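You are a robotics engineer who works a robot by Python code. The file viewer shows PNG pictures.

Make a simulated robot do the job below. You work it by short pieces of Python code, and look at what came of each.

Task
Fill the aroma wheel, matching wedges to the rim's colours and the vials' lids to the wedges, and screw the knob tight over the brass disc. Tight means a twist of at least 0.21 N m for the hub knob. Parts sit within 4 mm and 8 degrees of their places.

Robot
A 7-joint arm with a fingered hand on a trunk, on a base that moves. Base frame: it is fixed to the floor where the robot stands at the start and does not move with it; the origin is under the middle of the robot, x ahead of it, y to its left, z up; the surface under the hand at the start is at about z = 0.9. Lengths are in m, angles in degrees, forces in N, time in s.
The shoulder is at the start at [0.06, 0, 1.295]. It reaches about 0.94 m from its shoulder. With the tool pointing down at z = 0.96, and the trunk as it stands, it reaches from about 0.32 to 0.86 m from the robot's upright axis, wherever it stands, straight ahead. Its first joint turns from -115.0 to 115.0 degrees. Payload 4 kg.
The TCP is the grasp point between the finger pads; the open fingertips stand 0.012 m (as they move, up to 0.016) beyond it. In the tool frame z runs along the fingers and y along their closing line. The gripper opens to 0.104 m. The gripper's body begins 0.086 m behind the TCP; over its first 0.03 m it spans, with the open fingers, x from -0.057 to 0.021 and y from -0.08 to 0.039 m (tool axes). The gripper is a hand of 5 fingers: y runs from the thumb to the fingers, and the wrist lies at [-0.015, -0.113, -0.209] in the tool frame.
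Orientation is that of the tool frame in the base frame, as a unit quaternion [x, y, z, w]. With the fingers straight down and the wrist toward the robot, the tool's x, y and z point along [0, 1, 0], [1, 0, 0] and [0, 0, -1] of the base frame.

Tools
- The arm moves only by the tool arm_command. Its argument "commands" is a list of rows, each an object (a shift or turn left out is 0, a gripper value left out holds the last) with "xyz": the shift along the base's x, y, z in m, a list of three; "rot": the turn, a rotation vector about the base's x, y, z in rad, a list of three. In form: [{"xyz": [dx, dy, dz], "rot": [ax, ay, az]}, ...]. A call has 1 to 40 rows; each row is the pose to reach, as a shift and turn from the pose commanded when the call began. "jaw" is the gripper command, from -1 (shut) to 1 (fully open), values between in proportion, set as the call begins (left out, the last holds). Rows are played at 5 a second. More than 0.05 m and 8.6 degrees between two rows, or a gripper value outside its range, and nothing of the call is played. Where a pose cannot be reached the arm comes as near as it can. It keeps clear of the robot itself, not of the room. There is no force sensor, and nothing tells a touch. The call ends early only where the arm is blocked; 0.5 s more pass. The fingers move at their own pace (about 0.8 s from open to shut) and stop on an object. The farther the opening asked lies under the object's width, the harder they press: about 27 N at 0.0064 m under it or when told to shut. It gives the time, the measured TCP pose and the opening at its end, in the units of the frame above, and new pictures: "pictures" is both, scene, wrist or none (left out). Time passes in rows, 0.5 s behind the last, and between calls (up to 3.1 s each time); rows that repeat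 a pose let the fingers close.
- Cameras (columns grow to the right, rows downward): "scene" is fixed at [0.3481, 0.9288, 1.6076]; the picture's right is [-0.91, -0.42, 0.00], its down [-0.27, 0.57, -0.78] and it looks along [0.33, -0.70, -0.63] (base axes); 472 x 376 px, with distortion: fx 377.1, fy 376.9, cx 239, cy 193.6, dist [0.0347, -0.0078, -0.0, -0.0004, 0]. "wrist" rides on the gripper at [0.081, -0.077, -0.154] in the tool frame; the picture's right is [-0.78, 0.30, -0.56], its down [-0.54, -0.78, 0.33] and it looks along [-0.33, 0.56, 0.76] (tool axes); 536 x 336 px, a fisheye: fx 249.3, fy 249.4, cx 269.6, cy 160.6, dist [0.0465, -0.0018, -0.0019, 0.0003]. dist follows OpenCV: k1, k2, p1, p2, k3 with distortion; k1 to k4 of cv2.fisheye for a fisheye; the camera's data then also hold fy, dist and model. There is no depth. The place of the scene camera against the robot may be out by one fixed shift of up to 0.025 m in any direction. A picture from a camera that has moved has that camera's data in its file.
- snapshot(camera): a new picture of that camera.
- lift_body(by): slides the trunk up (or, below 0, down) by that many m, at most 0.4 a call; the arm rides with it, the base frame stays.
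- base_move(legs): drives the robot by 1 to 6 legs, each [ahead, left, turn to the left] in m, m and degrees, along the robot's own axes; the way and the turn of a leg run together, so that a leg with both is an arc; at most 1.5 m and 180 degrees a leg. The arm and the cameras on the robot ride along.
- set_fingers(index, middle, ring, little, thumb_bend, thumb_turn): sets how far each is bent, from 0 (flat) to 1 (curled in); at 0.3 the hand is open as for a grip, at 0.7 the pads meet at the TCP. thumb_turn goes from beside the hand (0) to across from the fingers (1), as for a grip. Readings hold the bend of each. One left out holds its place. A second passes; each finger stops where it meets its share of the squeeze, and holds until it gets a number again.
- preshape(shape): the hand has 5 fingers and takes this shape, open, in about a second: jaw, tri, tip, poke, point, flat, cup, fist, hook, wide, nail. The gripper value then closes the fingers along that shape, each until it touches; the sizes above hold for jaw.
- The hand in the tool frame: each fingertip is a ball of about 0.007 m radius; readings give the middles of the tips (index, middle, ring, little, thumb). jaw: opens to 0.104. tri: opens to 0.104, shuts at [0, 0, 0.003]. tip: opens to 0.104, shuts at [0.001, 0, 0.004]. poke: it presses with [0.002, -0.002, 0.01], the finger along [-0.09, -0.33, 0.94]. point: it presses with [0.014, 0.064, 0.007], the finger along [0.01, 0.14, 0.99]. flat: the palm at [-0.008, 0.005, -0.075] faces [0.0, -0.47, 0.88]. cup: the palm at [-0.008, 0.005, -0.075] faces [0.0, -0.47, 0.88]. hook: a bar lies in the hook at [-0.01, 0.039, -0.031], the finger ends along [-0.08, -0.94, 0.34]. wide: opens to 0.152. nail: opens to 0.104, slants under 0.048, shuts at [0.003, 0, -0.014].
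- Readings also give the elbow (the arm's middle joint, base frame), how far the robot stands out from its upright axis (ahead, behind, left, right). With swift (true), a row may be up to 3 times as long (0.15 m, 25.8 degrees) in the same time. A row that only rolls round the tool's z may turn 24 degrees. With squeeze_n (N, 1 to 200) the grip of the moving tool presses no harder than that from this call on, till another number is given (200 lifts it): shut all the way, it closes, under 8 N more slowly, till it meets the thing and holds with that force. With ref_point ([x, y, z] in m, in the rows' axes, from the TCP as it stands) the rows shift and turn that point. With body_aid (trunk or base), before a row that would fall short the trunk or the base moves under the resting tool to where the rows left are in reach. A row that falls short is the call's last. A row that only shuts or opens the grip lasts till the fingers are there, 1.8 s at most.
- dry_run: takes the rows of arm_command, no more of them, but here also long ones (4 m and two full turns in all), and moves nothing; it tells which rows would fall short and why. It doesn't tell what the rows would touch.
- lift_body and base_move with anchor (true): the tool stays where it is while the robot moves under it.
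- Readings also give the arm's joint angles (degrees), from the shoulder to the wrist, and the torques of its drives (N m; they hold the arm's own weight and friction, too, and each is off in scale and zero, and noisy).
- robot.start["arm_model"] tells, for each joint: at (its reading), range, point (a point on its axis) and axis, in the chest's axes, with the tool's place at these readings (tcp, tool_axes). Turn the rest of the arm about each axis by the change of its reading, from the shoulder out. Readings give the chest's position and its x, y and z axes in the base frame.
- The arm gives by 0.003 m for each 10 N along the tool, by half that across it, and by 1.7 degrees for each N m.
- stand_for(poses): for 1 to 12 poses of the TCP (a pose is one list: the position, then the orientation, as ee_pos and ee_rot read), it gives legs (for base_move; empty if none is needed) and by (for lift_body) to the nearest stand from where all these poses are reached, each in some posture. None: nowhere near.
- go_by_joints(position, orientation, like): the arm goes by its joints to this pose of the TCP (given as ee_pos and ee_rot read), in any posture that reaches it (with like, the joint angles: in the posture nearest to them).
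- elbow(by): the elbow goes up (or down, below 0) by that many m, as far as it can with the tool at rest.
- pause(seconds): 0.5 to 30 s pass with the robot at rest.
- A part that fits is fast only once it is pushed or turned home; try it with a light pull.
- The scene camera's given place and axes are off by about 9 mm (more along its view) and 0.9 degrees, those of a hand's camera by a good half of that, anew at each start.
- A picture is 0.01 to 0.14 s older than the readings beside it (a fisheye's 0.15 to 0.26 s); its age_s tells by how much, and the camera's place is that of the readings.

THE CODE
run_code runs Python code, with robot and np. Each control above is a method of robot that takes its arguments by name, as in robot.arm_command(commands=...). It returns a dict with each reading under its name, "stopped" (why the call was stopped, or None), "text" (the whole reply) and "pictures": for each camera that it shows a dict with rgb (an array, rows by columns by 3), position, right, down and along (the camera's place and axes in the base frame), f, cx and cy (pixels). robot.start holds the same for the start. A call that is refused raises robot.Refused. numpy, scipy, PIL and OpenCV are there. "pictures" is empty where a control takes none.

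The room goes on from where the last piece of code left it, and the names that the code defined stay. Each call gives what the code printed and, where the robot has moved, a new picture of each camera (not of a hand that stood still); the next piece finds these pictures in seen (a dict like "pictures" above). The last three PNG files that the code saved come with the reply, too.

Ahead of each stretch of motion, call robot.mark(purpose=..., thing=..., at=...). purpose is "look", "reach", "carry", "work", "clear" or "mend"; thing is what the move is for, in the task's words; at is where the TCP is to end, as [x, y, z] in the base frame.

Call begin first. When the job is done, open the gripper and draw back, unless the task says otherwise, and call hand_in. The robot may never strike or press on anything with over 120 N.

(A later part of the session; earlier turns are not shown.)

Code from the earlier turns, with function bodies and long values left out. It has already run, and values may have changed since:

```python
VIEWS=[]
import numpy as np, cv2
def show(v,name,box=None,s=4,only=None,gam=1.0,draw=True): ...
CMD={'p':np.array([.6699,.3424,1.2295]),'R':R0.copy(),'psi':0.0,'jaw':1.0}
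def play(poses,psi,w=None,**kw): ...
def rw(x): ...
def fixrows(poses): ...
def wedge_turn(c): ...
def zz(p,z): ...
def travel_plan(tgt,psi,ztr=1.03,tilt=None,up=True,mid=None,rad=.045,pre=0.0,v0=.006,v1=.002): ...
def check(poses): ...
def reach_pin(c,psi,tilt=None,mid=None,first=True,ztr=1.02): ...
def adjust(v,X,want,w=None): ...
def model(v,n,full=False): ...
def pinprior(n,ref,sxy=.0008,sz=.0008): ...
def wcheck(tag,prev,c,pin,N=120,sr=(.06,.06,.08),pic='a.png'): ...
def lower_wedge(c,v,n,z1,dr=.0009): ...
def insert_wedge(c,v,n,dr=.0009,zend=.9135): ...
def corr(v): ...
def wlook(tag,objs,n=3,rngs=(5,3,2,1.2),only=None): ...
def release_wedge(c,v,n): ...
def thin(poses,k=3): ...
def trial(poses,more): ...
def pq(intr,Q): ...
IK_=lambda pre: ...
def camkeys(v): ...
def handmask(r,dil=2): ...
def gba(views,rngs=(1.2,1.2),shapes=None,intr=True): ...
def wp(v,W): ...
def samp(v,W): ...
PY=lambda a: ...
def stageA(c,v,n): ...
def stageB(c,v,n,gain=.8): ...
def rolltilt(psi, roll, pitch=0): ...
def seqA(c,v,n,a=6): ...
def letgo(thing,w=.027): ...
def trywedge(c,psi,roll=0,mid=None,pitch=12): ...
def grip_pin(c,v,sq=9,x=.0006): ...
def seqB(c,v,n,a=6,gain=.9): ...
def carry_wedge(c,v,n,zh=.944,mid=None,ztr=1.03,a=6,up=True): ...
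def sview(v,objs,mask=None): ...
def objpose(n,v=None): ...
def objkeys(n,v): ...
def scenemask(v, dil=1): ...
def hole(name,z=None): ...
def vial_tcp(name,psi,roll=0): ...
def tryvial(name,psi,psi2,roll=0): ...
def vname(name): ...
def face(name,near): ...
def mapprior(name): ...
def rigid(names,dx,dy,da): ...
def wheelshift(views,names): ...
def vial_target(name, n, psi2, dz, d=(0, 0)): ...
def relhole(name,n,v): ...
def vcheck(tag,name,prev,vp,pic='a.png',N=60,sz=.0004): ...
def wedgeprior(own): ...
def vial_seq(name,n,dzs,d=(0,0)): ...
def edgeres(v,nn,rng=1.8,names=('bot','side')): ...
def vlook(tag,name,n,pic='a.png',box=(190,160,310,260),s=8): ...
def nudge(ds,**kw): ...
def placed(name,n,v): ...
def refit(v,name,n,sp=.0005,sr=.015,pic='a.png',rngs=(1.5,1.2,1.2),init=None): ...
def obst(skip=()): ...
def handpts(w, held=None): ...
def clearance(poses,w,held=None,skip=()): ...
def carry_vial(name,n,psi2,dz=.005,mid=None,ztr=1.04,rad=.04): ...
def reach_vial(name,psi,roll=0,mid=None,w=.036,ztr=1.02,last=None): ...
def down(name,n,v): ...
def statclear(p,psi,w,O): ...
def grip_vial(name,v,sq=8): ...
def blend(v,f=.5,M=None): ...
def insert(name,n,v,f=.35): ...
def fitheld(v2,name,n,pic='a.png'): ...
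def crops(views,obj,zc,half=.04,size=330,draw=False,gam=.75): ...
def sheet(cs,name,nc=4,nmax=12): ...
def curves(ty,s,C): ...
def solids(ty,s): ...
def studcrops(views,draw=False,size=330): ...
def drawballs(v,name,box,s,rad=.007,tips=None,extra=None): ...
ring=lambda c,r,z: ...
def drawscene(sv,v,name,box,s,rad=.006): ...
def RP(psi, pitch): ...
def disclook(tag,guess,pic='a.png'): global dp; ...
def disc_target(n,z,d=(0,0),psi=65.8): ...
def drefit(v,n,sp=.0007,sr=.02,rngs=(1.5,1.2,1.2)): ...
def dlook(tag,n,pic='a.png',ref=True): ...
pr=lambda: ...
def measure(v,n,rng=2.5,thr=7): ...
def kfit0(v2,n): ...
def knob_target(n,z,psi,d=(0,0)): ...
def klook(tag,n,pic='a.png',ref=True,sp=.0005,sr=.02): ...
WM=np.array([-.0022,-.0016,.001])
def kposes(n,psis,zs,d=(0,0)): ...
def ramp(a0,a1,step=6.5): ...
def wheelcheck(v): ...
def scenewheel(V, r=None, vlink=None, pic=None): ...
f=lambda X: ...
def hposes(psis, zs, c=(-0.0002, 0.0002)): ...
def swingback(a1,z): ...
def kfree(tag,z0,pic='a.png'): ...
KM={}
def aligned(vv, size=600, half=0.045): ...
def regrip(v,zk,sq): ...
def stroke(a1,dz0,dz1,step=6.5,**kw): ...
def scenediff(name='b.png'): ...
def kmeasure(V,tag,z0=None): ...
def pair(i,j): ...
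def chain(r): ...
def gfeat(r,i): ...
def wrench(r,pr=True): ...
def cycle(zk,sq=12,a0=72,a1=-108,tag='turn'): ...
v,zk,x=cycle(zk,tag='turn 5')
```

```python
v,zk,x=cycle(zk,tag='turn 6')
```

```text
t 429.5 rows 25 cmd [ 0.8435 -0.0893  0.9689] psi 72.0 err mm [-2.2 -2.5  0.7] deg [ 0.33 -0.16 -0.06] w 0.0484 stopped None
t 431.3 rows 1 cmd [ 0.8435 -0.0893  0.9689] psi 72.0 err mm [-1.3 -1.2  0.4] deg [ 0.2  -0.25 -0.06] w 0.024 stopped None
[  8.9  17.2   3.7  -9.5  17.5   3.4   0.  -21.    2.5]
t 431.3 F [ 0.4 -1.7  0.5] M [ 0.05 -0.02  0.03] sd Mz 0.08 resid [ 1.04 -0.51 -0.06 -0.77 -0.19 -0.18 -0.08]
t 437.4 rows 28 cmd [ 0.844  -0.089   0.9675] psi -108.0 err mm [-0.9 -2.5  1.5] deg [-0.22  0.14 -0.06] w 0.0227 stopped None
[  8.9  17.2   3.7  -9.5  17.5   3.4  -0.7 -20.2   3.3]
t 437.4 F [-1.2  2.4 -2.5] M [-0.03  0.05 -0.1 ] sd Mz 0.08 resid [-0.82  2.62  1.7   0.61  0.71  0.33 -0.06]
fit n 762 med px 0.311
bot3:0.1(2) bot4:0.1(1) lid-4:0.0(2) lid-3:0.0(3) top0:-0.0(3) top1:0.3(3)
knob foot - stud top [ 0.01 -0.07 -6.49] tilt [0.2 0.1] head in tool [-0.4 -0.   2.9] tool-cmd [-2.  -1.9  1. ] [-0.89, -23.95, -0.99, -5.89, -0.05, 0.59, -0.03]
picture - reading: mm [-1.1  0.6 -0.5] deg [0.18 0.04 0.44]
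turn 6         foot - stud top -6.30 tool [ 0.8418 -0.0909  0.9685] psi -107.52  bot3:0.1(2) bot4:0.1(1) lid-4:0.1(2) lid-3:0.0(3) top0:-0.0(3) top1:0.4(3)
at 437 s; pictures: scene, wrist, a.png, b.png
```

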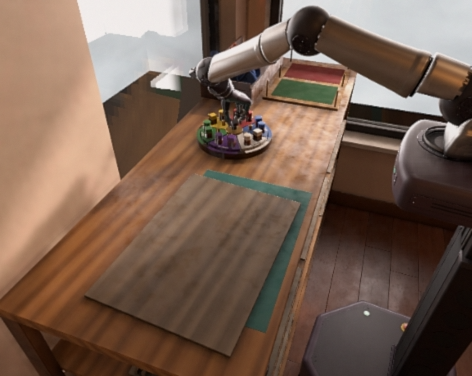

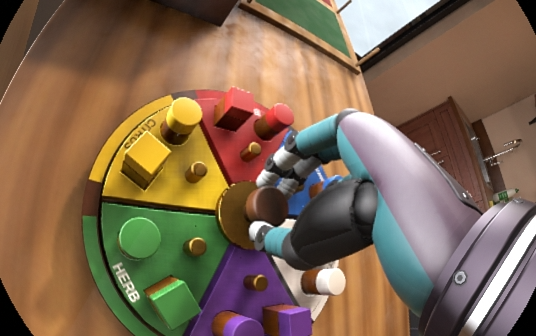

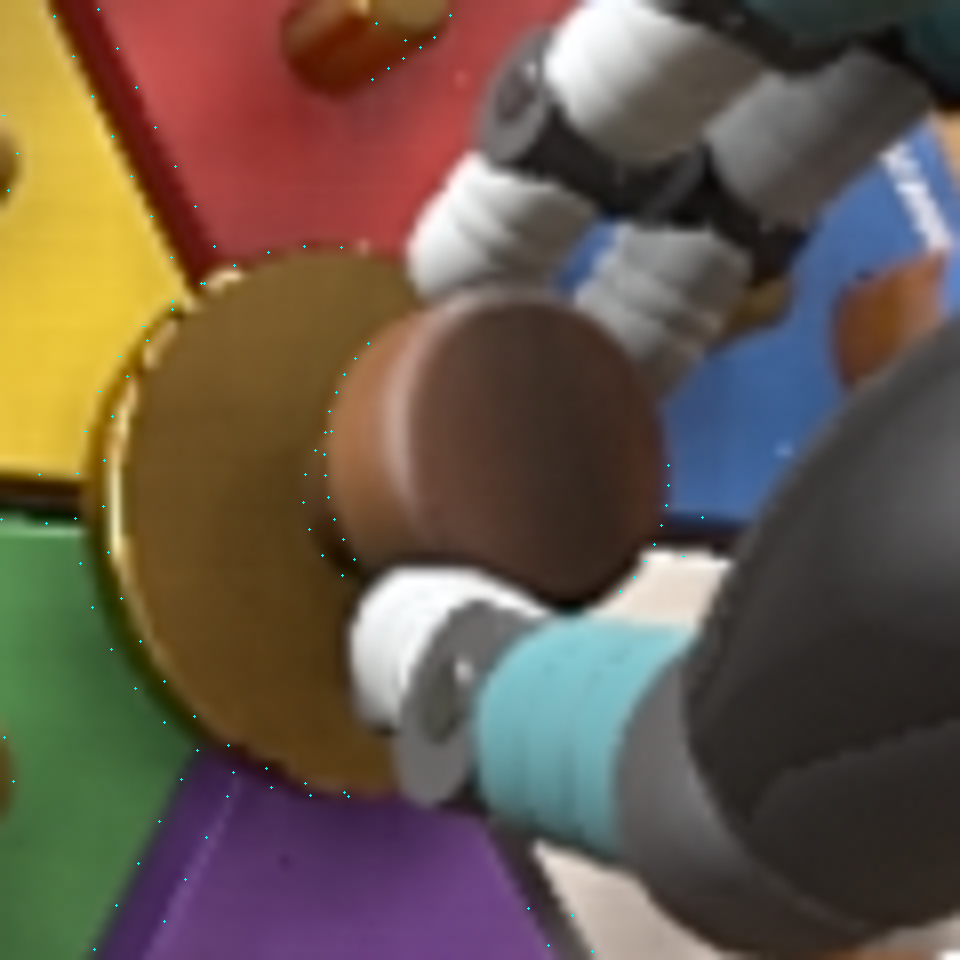

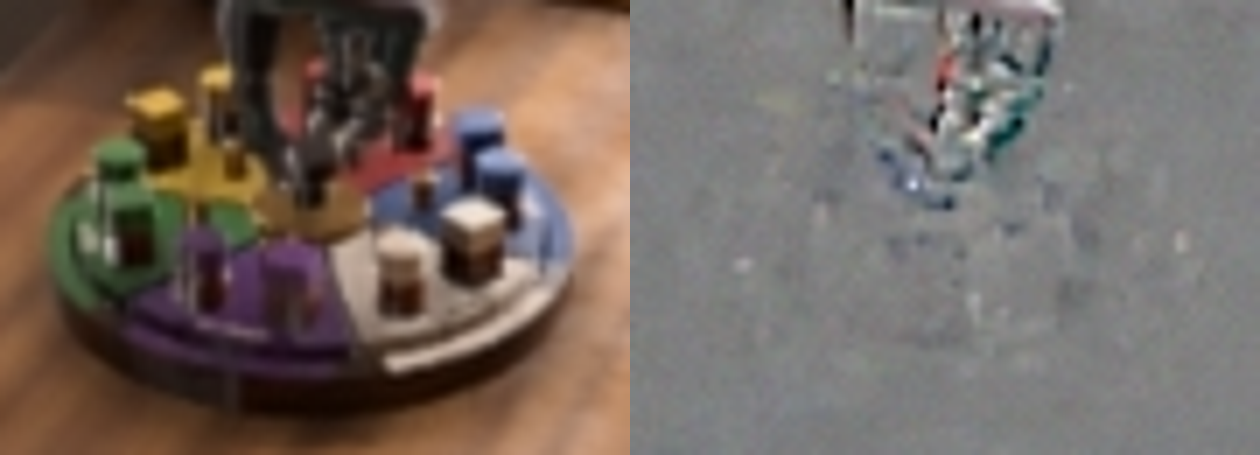

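```python
v,zk,x=cycle(zk,tag='turn 7')
```

```text
t 443.7 rows 25 cmd [ 0.8435 -0.0893  0.9684] psi 72.0 err mm [-0.5 -2.   1.7] deg [-0.04 -0.33  0.05] w 0.049 stopped None
t 445.7 rows 1 cmd [ 0.8435 -0.0893  0.9684] psi 72.0 err mm [-0.8 -1.9  1.3] deg [-0.02 -0.22 -0.06] w 0.025 stopped None
[  9.5  17.7   4.4  -9.   18.8   3.6   0.  -19.9   1.5]
t 445.7 F [ 0.7 -0.8  0.7] M [0.02 0.   0.01] sd Mz 0.08 resid [ 0.25 -0.42  0.36 -0.59 -0.03 -0.18 -0.04]
t 451.7 rows 28 cmd [ 0.844 -0.089  0.967] psi -108.0 err mm [-2.4 -1.2  2.9] deg [0.   0.11 0.17] w 0.0239 stopped None
[  9.5  17.7   4.4  -9.   18.8   3.6   0.4 -19.7   2.9]
t 451.7 F [ 2.8  1.6 -1. ] M [ 0.02  0.07 -0.09] sd Mz 0.08 resid [-1.15  0.84  1.13 -1.55  0.41 -0.57  0.06]
fit n 752 med px 0.301
bot-4:-0.0(1) bot3:0.0(2) bot4:0.6(2) lid-4:0.2(2) lid-3:-0.1(4) top0:-0.1(5) top1:0.3(2)
knob foot - stud top [ 0.04 -0.07 -6.84] tilt [0.2 0.1] head in tool [-0.1 -0.1  3.5] tool-cmd [-2.4 -1.8  1.7] [-1.2, -25.77, -1.1, -8.22, -0.34, -0.29, 0.09]
picture - reading: mm [ 0.1 -0.7 -1.2] deg [ 0.04 -0.02  0.38]
turn 7         foot - stud top -6.67 tool [ 0.8415 -0.0909  0.9688] psi -107.37  bot-4:-0.0(1) bot3:0.1(2) bot4:0.6(2) lid-4:0.3(1) lid-3:-0.0(5) top0:-0.0(5) top1:0.4(2)
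at 452 s; pictures: scene, wrist, a.png, b.png
```

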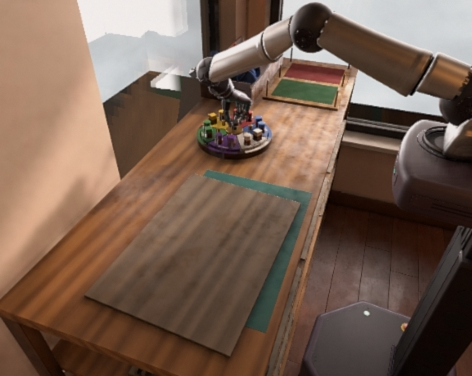

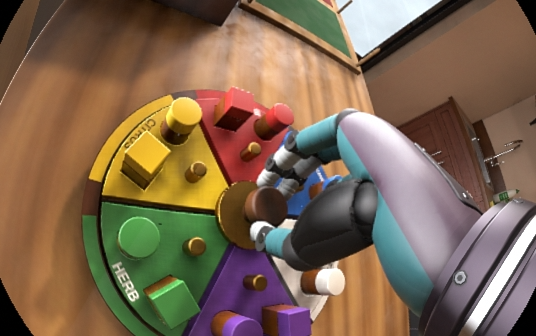

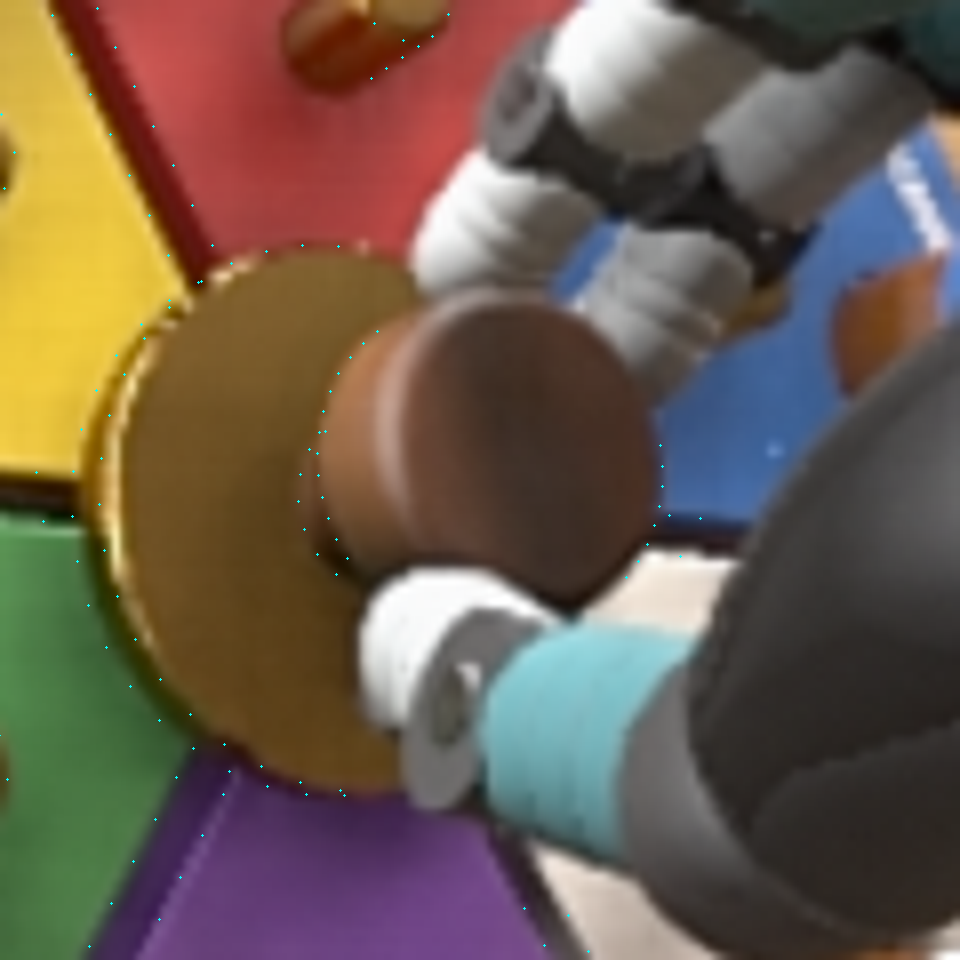

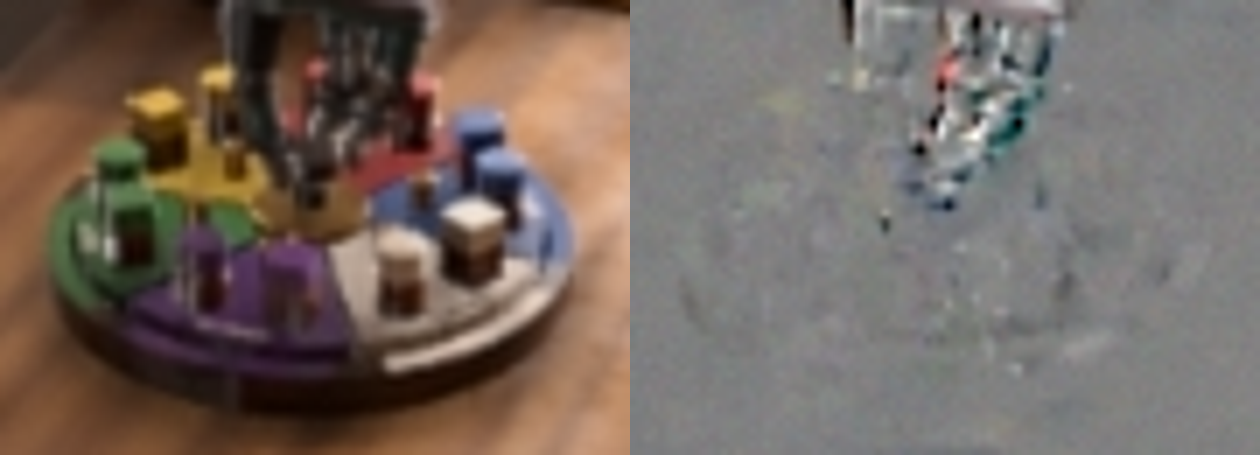

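```python
v,zk,x=cycle(zk,tag='turn 8')
```

```text
t 457.3 rows 25 cmd [ 0.8435 -0.0893  0.9681] psi 72.0 err mm [-1.3 -2.1  1.1] deg [ 0.13 -0.01 -0.06] w 0.0487 stopped None
t 459.4 rows 1 cmd [ 0.8435 -0.0893  0.9681] psi 72.0 err mm [-1.9 -1.6  0.8] deg [ 0.13 -0.01 -0.06] w 0.0232 stopped None
[  9.1  17.8   3.7  -9.   18.2   4.5   0.1 -20.2   3.6]
t 459.4 F [-0.2 -1.5  0. ] M [-0.   -0.02 -0.06] sd Mz 0.08 resid [ 1.26 -0.29 -0.23 -0.37 -0.29 -0.12  0.01]
t 465.4 rows 28 cmd [ 0.844  -0.089   0.9667] psi -108.0 err mm [-2.  -1.6  0.5] deg [-0.45  0.18  0.05] w 0.0242 stopped None
[  7.5  18.2   4.4  -9.   18.2   4.5   0.7 -20.    2.9]
t 465.4 F [ 4.2  0.8 -2.9] M [-0.    0.07 -0.13] sd Mz 0.08 resid [-1.02  1.76  1.1  -1.6   0.45 -0.89  0.13]
fit n 758 med px 0.302
bot3:0.2(2) bot4:0.0(1) lid-4:-0.1(1) lid-3:-0.0(5) top0:0.0(5) top1:0.0(4)
knob foot - stud top [ 0.04 -0.09 -7.44] tilt [0.2 0.2] head in tool [ 0.2 -0.1  3.3] tool-cmd [-2.7 -1.8  1.2] [-1.05, -24.78, -1.41, -8.2, -0.31, -0.63, 0.16]
picture - reading: mm [-0.7 -0.3  0.7] deg [ 0.29 -0.05  0.58]
turn 8         foot - stud top -7.37 tool [ 0.8412 -0.0909  0.968 ] psi -107.30  bot3:0.3(2) bot4:0.1(1) lid-4:-0.1(1) lid-3:-0.1(5) top0:-0.0(5) top1:0.1(4)
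at 465 s; pictures: scene, wrist, a.png, b.png
```

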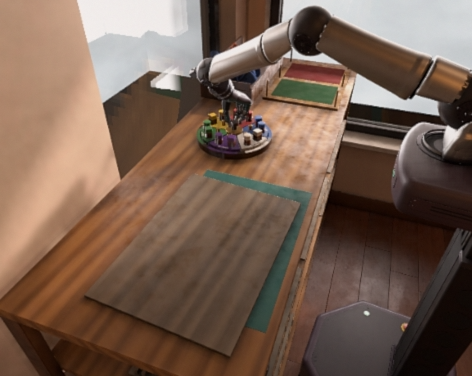

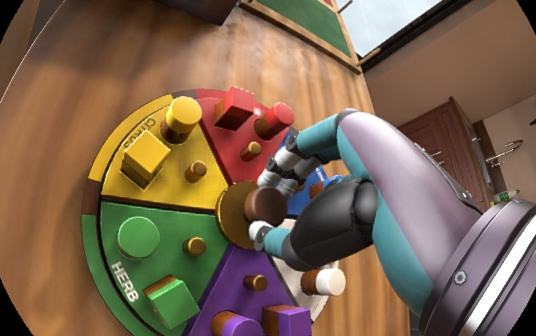

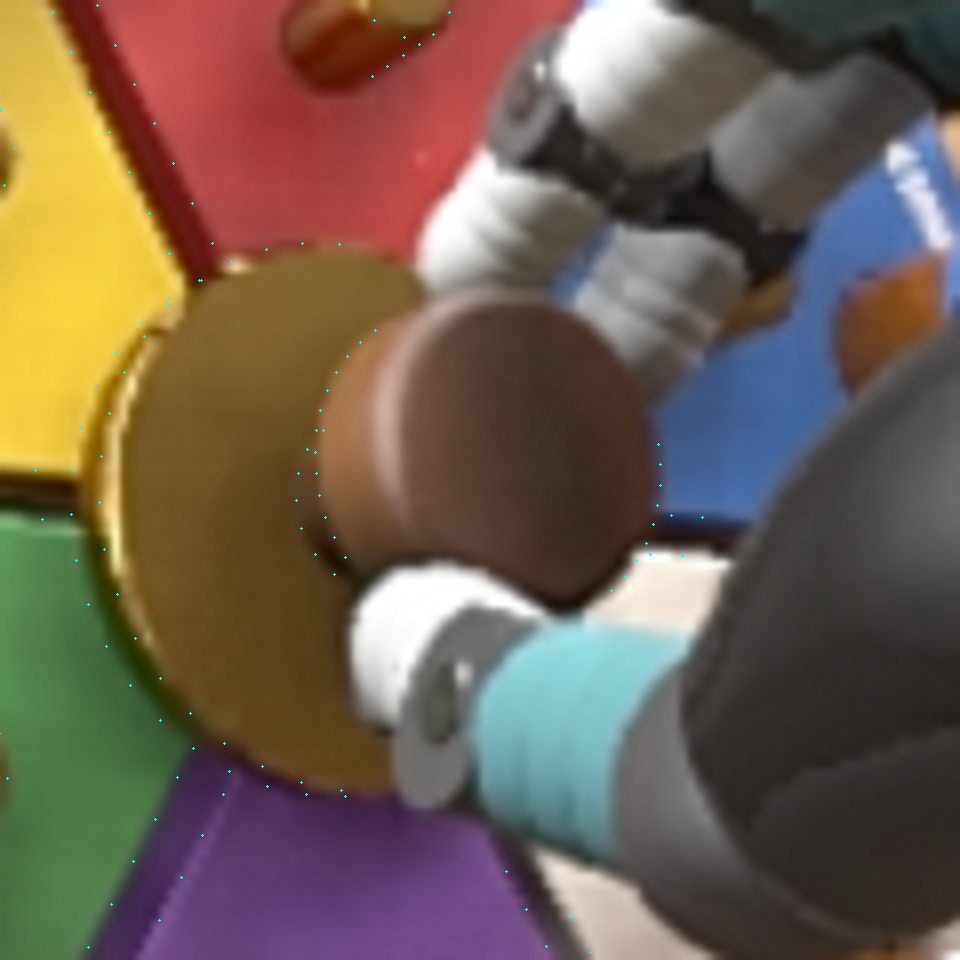

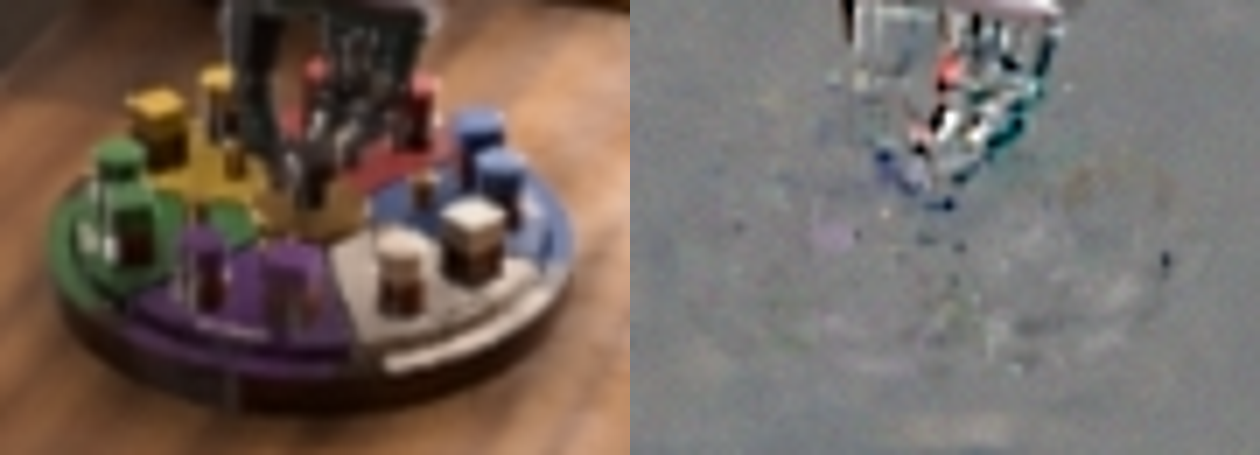

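```python
v,zk,x=cycle(zk,tag='turn 9')
```

```text
t 471.8 rows 25 cmd [ 0.8435 -0.0893  0.9675] psi 72.0 err mm [-1.7 -2.9  0.5] deg [ 0.09 -0.24 -0.08] w 0.0498 stopped None
t 473.7 rows 1 cmd [ 0.8435 -0.0893  0.9675] psi 72.0 err mm [-2.1 -2.1  0.3] deg [ 0.09 -0.24 -0.08] w 0.025 stopped None
[  9.1  18.1   4.4  -9.3  18.8   3.2   0.3 -19.8   2.6]
t 473.7 F [-0.8 -0.5  0.4] M [0.04 0.01 0.05] sd Mz 0.08 resid [ 0.13  0.12 -0.04 -0.54 -0.07  0.22 -0.01]
t 479.8 rows 28 cmd [ 0.844  -0.089   0.9661] psi -108.0 err mm [-1.5 -1.5  3.4] deg [ 0.08 -0.14  0.17] w 0.024 stopped None
[  9.6  16.6   3.7  -9.   19.    2.8   0.8 -19.6   3. ]
t 479.8 F [ 0.6  0.1 -4.4] M [ 0.01  0.06 -0.25] sd Mz 0.08 resid [ 0.6   3.33  1.24  0.47  0.56 -0.03  0.13]
fit n 767 med px 0.336
bot3:-0.1(1) bot4:0.5(1) lid-4:0.2(2) lid-3:0.0(3) top0:0.1(5) top1:0.1(4)
knob foot - stud top [ 0.   -0.03 -7.92] tilt [0.1 0. ] head in tool [-0.5  0.4  4.8] tool-cmd [-1.8 -1.5  2.8] [0.57, -23.15, -1.5, -6.07, -0.19, 0.21, 0.16]
picture - reading: mm [-0.3 -0.  -0.6] deg [ 0.05 -0.05  0.25]
turn 9         foot - stud top -7.49 tool [ 0.842  -0.0904  0.9691] psi -107.46  bot3:-0.2(1) bot4:0.4(1) lid-4:0.5(1) lid-3:0.1(4) top0:0.1(5) top1:0.0(4)
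at 480 s; pictures: scene, wrist, a.png, b.png
```

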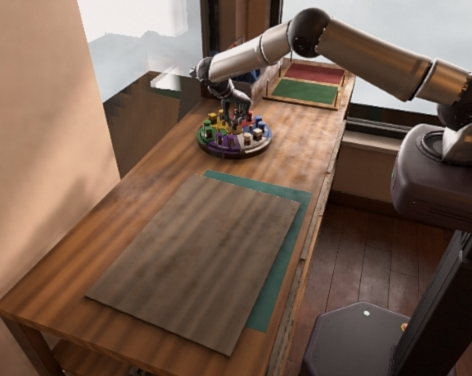

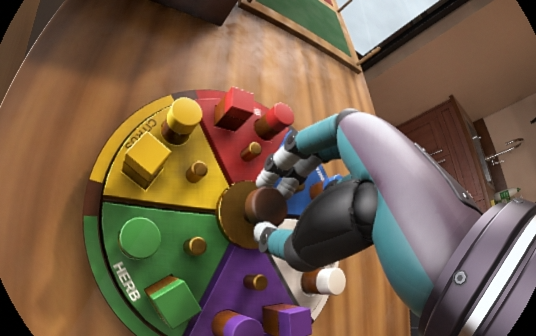

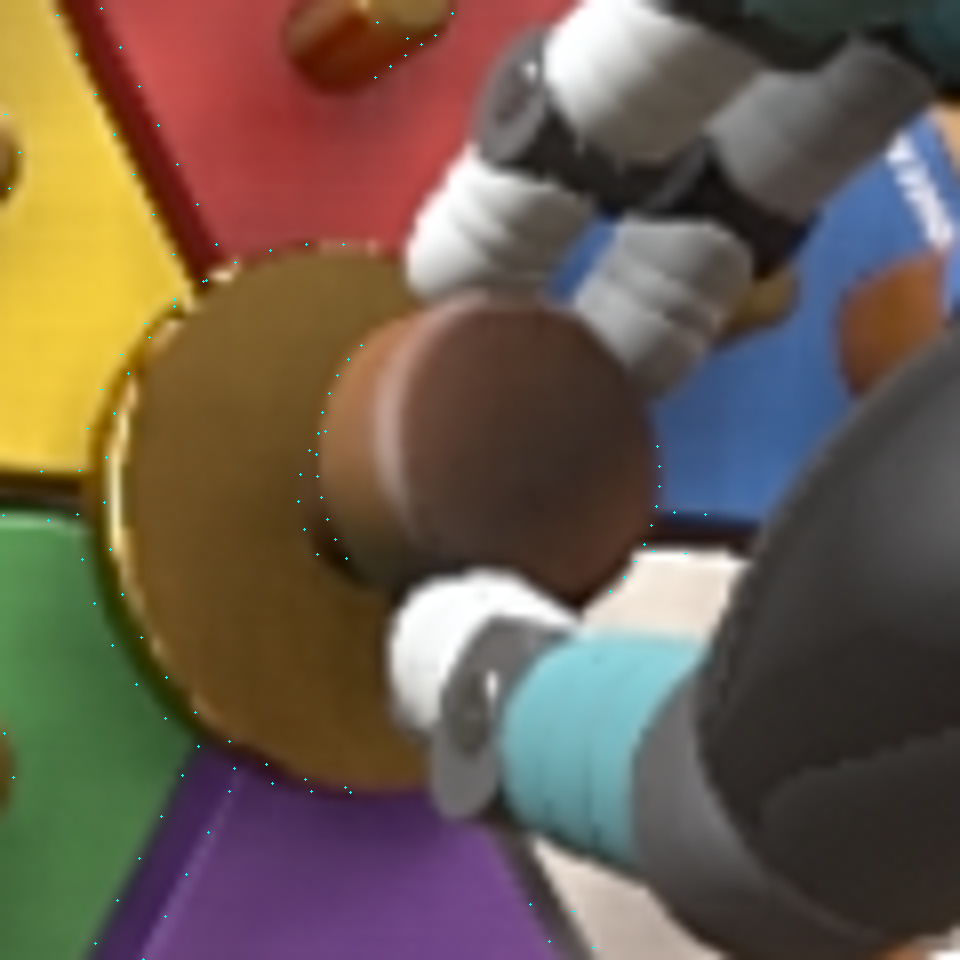

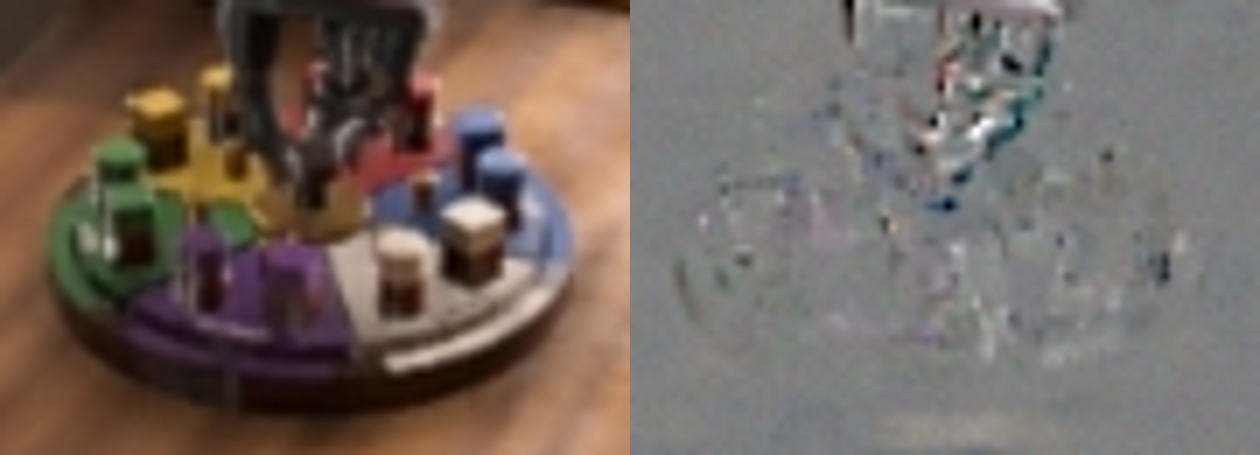

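```python
swingback(-25,zk+.0212+.0028)
robot.mark(purpose='reach',thing='hub knob',at=CMD['p'].tolist())
r=play([(CMD['p'],CMD['R'])],CMD['psi'],w=0,squeeze_n=24); print((np.array(r['fingertips'])[[0,1,4]].ravel()*1e3).round(1)); x0=wrench(r)
vA,zA=kfree('firm grip',zk,pic='c.png')
r=stroke(-50,.0008,.0002,step=4); print((np.array(r['fingertips'])[[0,1,4]].ravel()*1e3).round(1)); x=wrench(r)
vB,zB=kfree('tighten 1',zk); scenediff()
```

```text
t 483.8 rows 14 cmd [ 0.8437 -0.0889  0.9663] psi -25.0 err mm [-0.7 -0.5  1.5] deg [-0.47  0.07 -0.01] w 0.0499 stopped None
t 486.0 rows 1 cmd [ 0.8437 -0.0889  0.9663] psi -25.0 err mm [-0.9  0.   1.4] deg [-0.12  0.16 -0.07] w 0.0223 stopped None
[  9.   16.2   2.8  -9.8  17.8   2.7   0.5 -20.1   3.1]
t 486.0 F [ 2.1 -0.6 -0. ] M [-0.03  0.07  0.01] sd Mz 0.08 resid [ 0.31 -0.35  0.36 -1.3  -0.04 -0.18 -0.02]
fit n 728 med px 0.343
bot-4:-0.6(1) bot-3:2.0(1) bot3:-0.6(2) bot4:0.0(1) lid-4:-0.1(2) lid-3:0.2(3) top0:0.0(4) top1:-0.1(4)
knob foot - stud top [-0.12 -0.03 -7.41] tilt [ 0.2 -0.3] head in tool [-0.7  0.3  2.9] tool-cmd [-2.3 -1.1  1.2] [0.27, -23.77, 0.4, -7.89, -0.14, -0.83, 0.01]
picture - reading: mm [-1.4 -1.1 -0.2] deg [-0.04  0.05  0.07]
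t 488.1 rows 7 cmd [ 0.8438 -0.0889  0.9653] psi -50.0 err mm [ 0.2 -0.3  1.9] deg [ 0.19 -0.    0.71] w 0.0215 stopped None
[  9.4  15.8   3.3  -9.5  19.2   3.2  -4.9 -18.7   1.8]
t 488.1 F [ 0.  -1.1 -3.2] M [-0.02  0.05 -0.29] sd Mz 0.08 resid [ 0.97  2.23 -0.25  0.88  0.2   0.49  0.15]
fit n 737 med px 0.336
bot-4:0.8(1) bot3:-0.3(3) bot4:-0.8(2) lid-4:0.2(2) lid-3:-0.1(3) top0:-0.1(6) top1:0.0(3)
knob foot - stud top [-0.09  0.04 -7.13] tilt [ 0.1 -0.2] head in tool [-2.8  0.5  2.5] tool-cmd [-0.5  0.4  2.1] [0.95, -21.37, -2.51, -5.42, -0.07, 0.18, 0.18]
picture - reading: mm [-0.7  0.7  0.2] deg [ 0.07 -0.16  0.07]
at 488 s; pictures: scene, wrist, c.png, a.png, b.png
```

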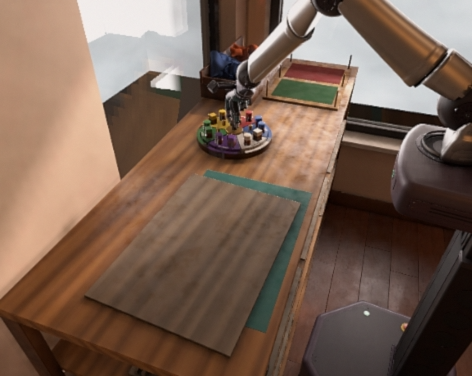

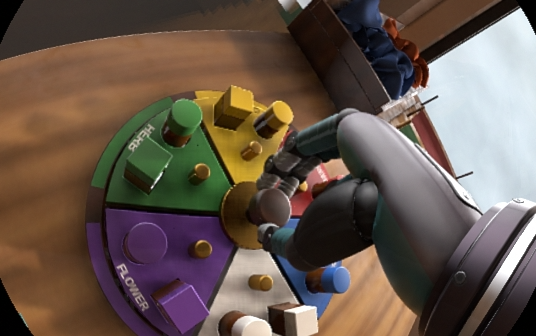

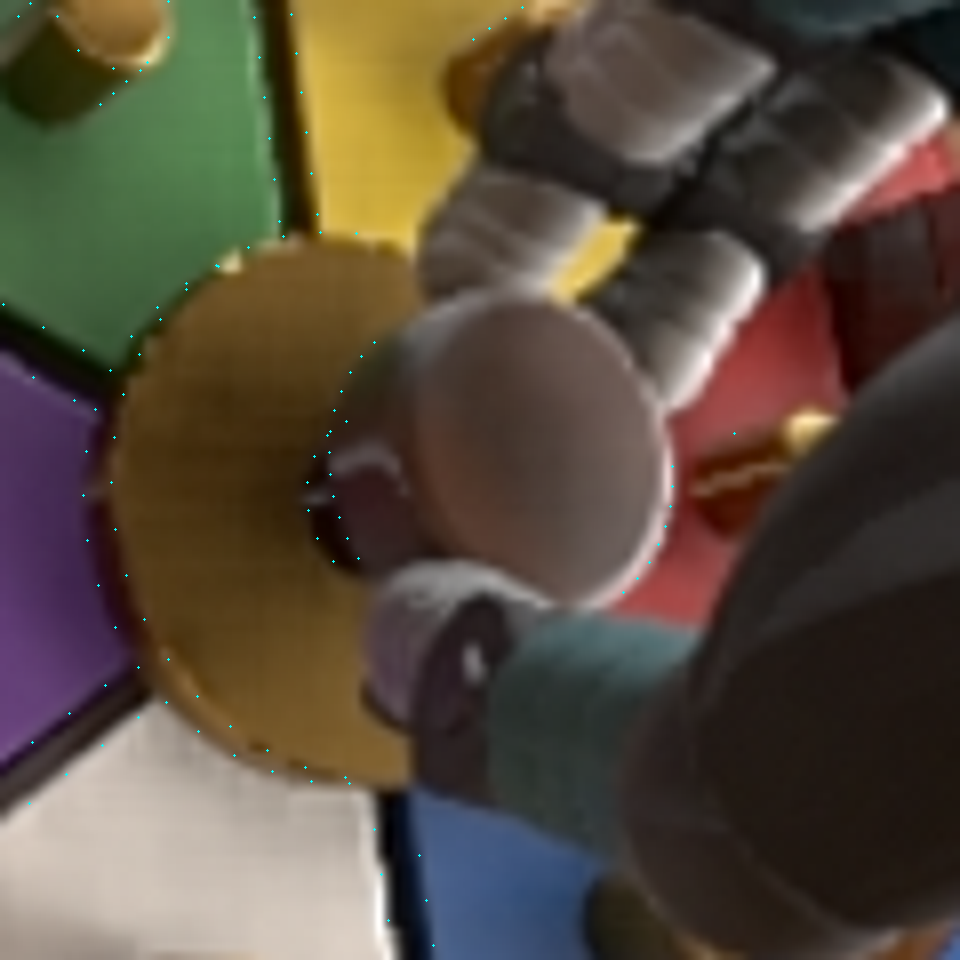

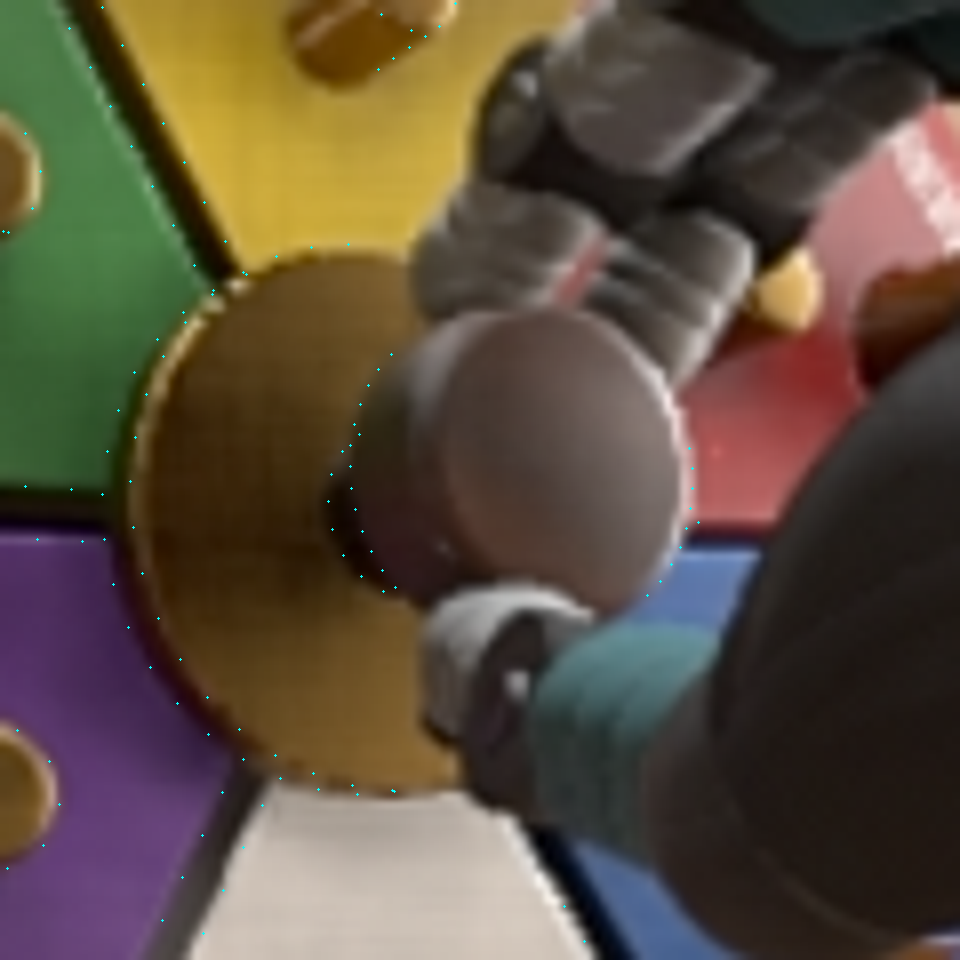

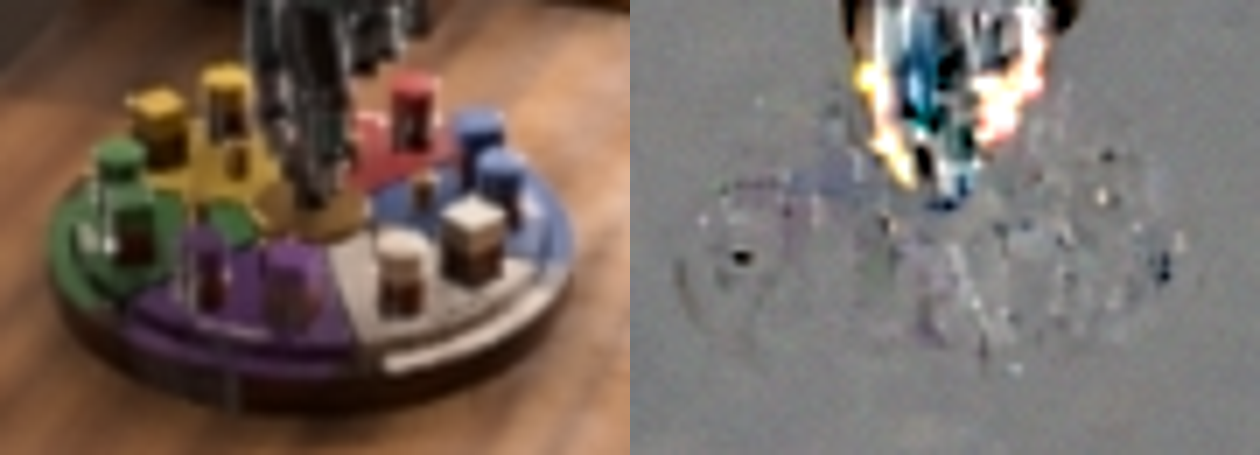

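```python
ps=np.array([-52,-55,-58,-61,-63.]); z0=CMD['p'][2]+WM[2]
poses=fixrows(hposes(ps,[z0]*len(ps))); assert check(poses)
robot.mark(purpose='work',thing='hub knob',at=poses[-1][0].tolist()); r=play(poses,ps[-1])
print((np.array(r['fingertips'])[[0,1,4]].ravel()*1e3).round(1),r['bend']); x=wrench(r)
vC,zC=kfree('tighten 2',zk); scenediff()
```

```text
t 489.7 rows 5 cmd [ 0.8438 -0.0889  0.9653] psi -63.0 err mm [ 2.7 -5.5  0.9] deg [-0.01 -0.05  0.18] w 0.018 stopped None
time: 489.7
ee_pos: [0.8465, -0.0944, 0.9662]
ee_rot: [0.972, 0.235, 0.002, 0.007]
gripper_width: 0.018
shape: tri
bend: [0.7, 0.68, 1.0, 1.0, 0.8, 0.95]
fingertips: [[0.0065, 0.0114, 0.0019], [-0.0084, 0.0134, 0.0014], [-0.0254, -0.0038, -0.0659], [-0.0377, -0.0061, -0.0713], [0.0134, 0.0057, -0.0067]]
joint angles: [0.0, 62.8, -18.4, 72.7, -33.5, 27.7, 84.9]
joint torques: [-2.46, -21.51, -0.58, -1.28, 0.24, 1.63, -0.24]
elbow: [0.5383, 0.1088, 1.4105]
joints allow a turn about the tool's z of: [70.0, -150.0]
trunk travel left (down, up): [-0.829, 0.161]
robot x, y, heading: [0.1665, 0.1097, 0.3]
stands out: [0.718, 0.276, 0.276, 0.276]
chest position: [0.1709, 0.1092, 1.2503]
chest axes: [[1.0, -0.0008, -0.0037], [0.0008, 1.0, 0.0008], [0.0037, -0.0008, 1.0]]
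[ 6.5 11.4  1.9 -8.4 13.4  1.4 13.4  5.7 -6.7] [0.7, 0.68, 1.0, 1.0, 0.8, 0.95]
t 489.7 F [-11.4   7.    1.4] M [-0.07 -0.   -0.13] sd Mz 0.08 resid [-2.31  2.53  2.25  4.94  0.65  1.8  -0.27]
fit n 723 med px 0.347
bot-4:-0.1(2) bot-3:-0.9(1) bot3:0.0(1) bot4:-0.2(1) lid-4:0.2(2) lid-3:1.0(2) lid2:-0.2(4) lid3:0.2(3)
knob foot - stud top [-0.01  0.01 -7.74] tilt [ 0.1 -0.1] head in tool [-3.8 -6.5  2.2] tool-cmd [ 4.  -5.9  1.3] [-2.46, -21.51, -0.58, -1.28, 0.24, 1.63, -0.24]
picture - reading: mm [ 1.3 -0.4  0.4] deg [ 0.01 -0.23  0.13]
at 490 s; pictures: scene, wrist, a.png, b.png
```

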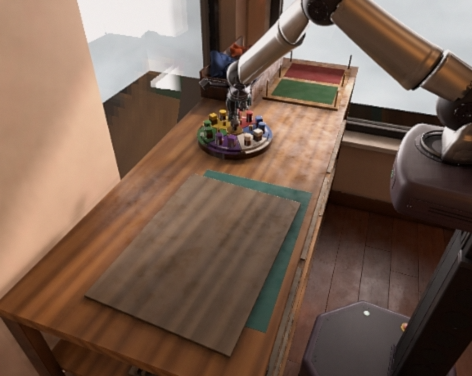

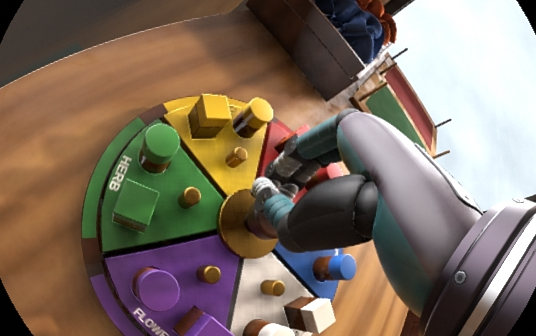

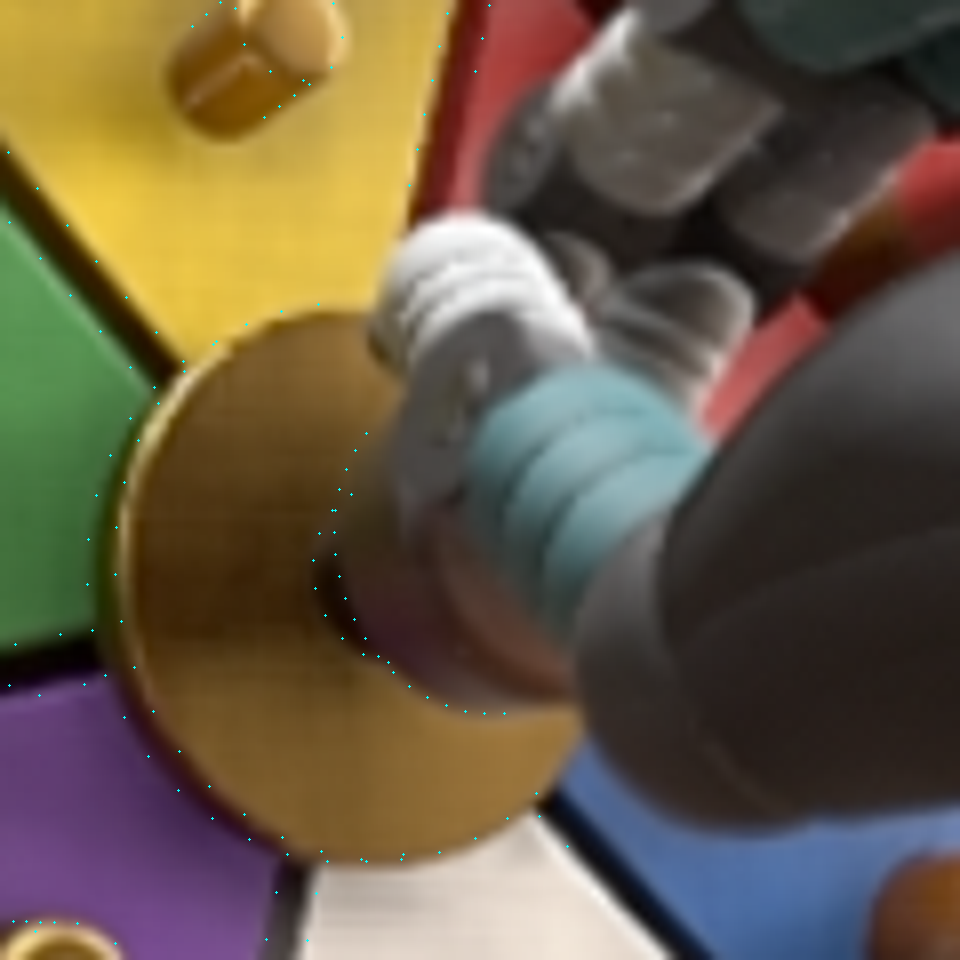

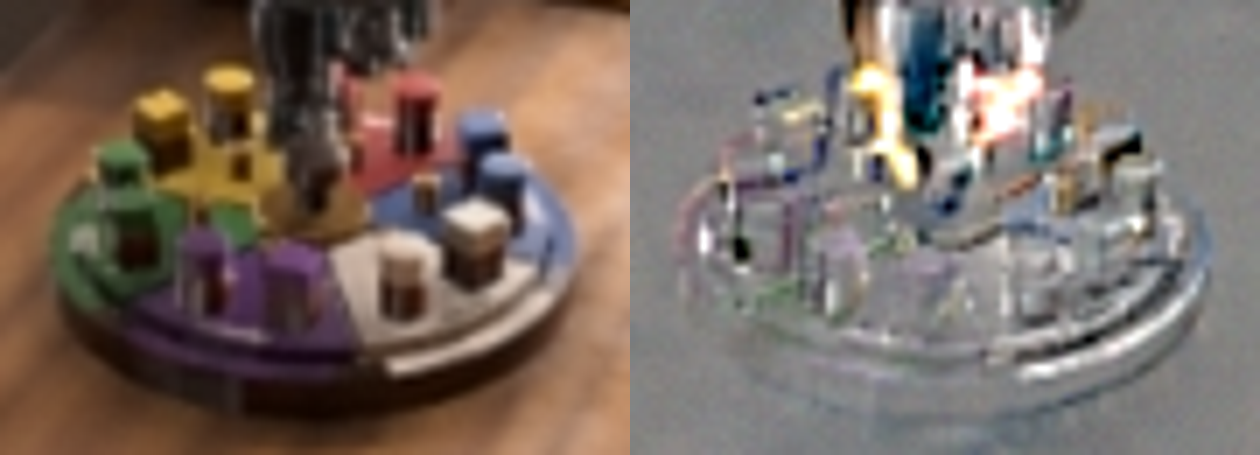

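```python
R0=CMD['R']; p0=CMD['p'].copy(); xt=R0[:,0]*[1,1,0]; yt=R0[:,1]*[1,1,0]
poses=[(p0+xt*a*1e-3+yt*b*1e-3+np.array([0,0,c*1e-3]),R0) for a,b,c in [(3,6,0),(5,12,.5),(6,15,3),(6,15,9),(5,13,16),(4,11,20)]]
poses=fixrows(poses); print(check(poses)); 
try: print(clearance(poses,.02))
except Exception as e: print('clr',e)
```

```text
True
clearance 30.6 mm ('p_vs_red', array([ 0.854, -0.101,  0.969]))
0.030647908821979937
at 490 s; pictures: scene, wrist
```

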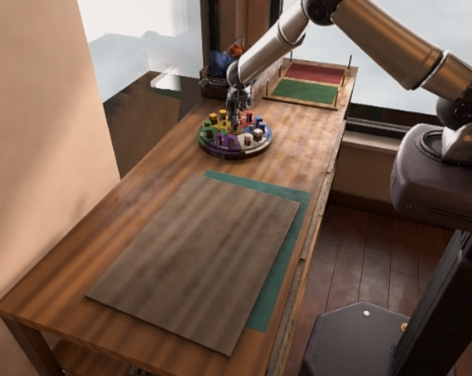

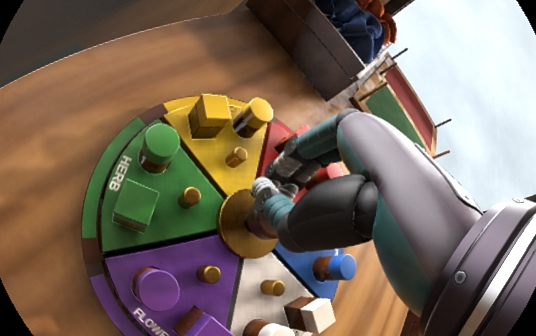

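```python
robot.mark(purpose='mend',thing='hub knob',at=poses[-1][0].tolist()); r=play(poses,-63)
print((np.array(r['fingertips'])[[0,1,4]].ravel()*1e3).round(1),r['bend']); x=wrench(r)
vD,zD=kfree('off knob',zk,pic=None); show(vD,'a.png',(185,150,335,300),6,gam=.8); scenediff()
```

```text
t 492.8 rows 6 cmd [ 0.8524 -0.0969  0.9853] psi -63.0 err mm [ 0.4 -1.   0.8] deg [-0.04  0.06  0.07] w 0.0 stopped None
[  7.1  11.3   6.2 -10.3  -7.9  -2.5  10.7   5.9  -2.5] [0.64, 0.75, 1.0, 1.0, 0.79, 0.98]
t 492.8 F [ 0.9 -0.3 -0.4] M [-0.02  0.07 -0.1 ] sd Mz 0.08 resid [ 0.27  0.48  0.12 -0.63  0.01  0.01  0.05]
fit n 736 med px 0.348
bot-4:-1.9(1) bot2:-2.2(1) bot3:-0.2(1) bot4:-0.2(1) lid-4:0.2(2) lid-3:0.0(4) lid2:-0.2(3) lid3:0.0(4) top-2:0.3(1) top1:0.0(4) top2:0.2(1)
knob foot - stud top [-0.09  0.03 -7.27] tilt [ 0.1 -0.3] head in tool [ -6.9 -13.6  21.5] tool-cmd [ 1.3 -2.5  1.2] [0.24, -23.76, -2.46, -7.2, -0.43, -0.21, 0.08]
picture - reading: mm [ 0.9 -1.5  0.4] deg [ 0.1  -0.05  0.23]
at 493 s; pictures: scene, wrist, a.png, b.png
```

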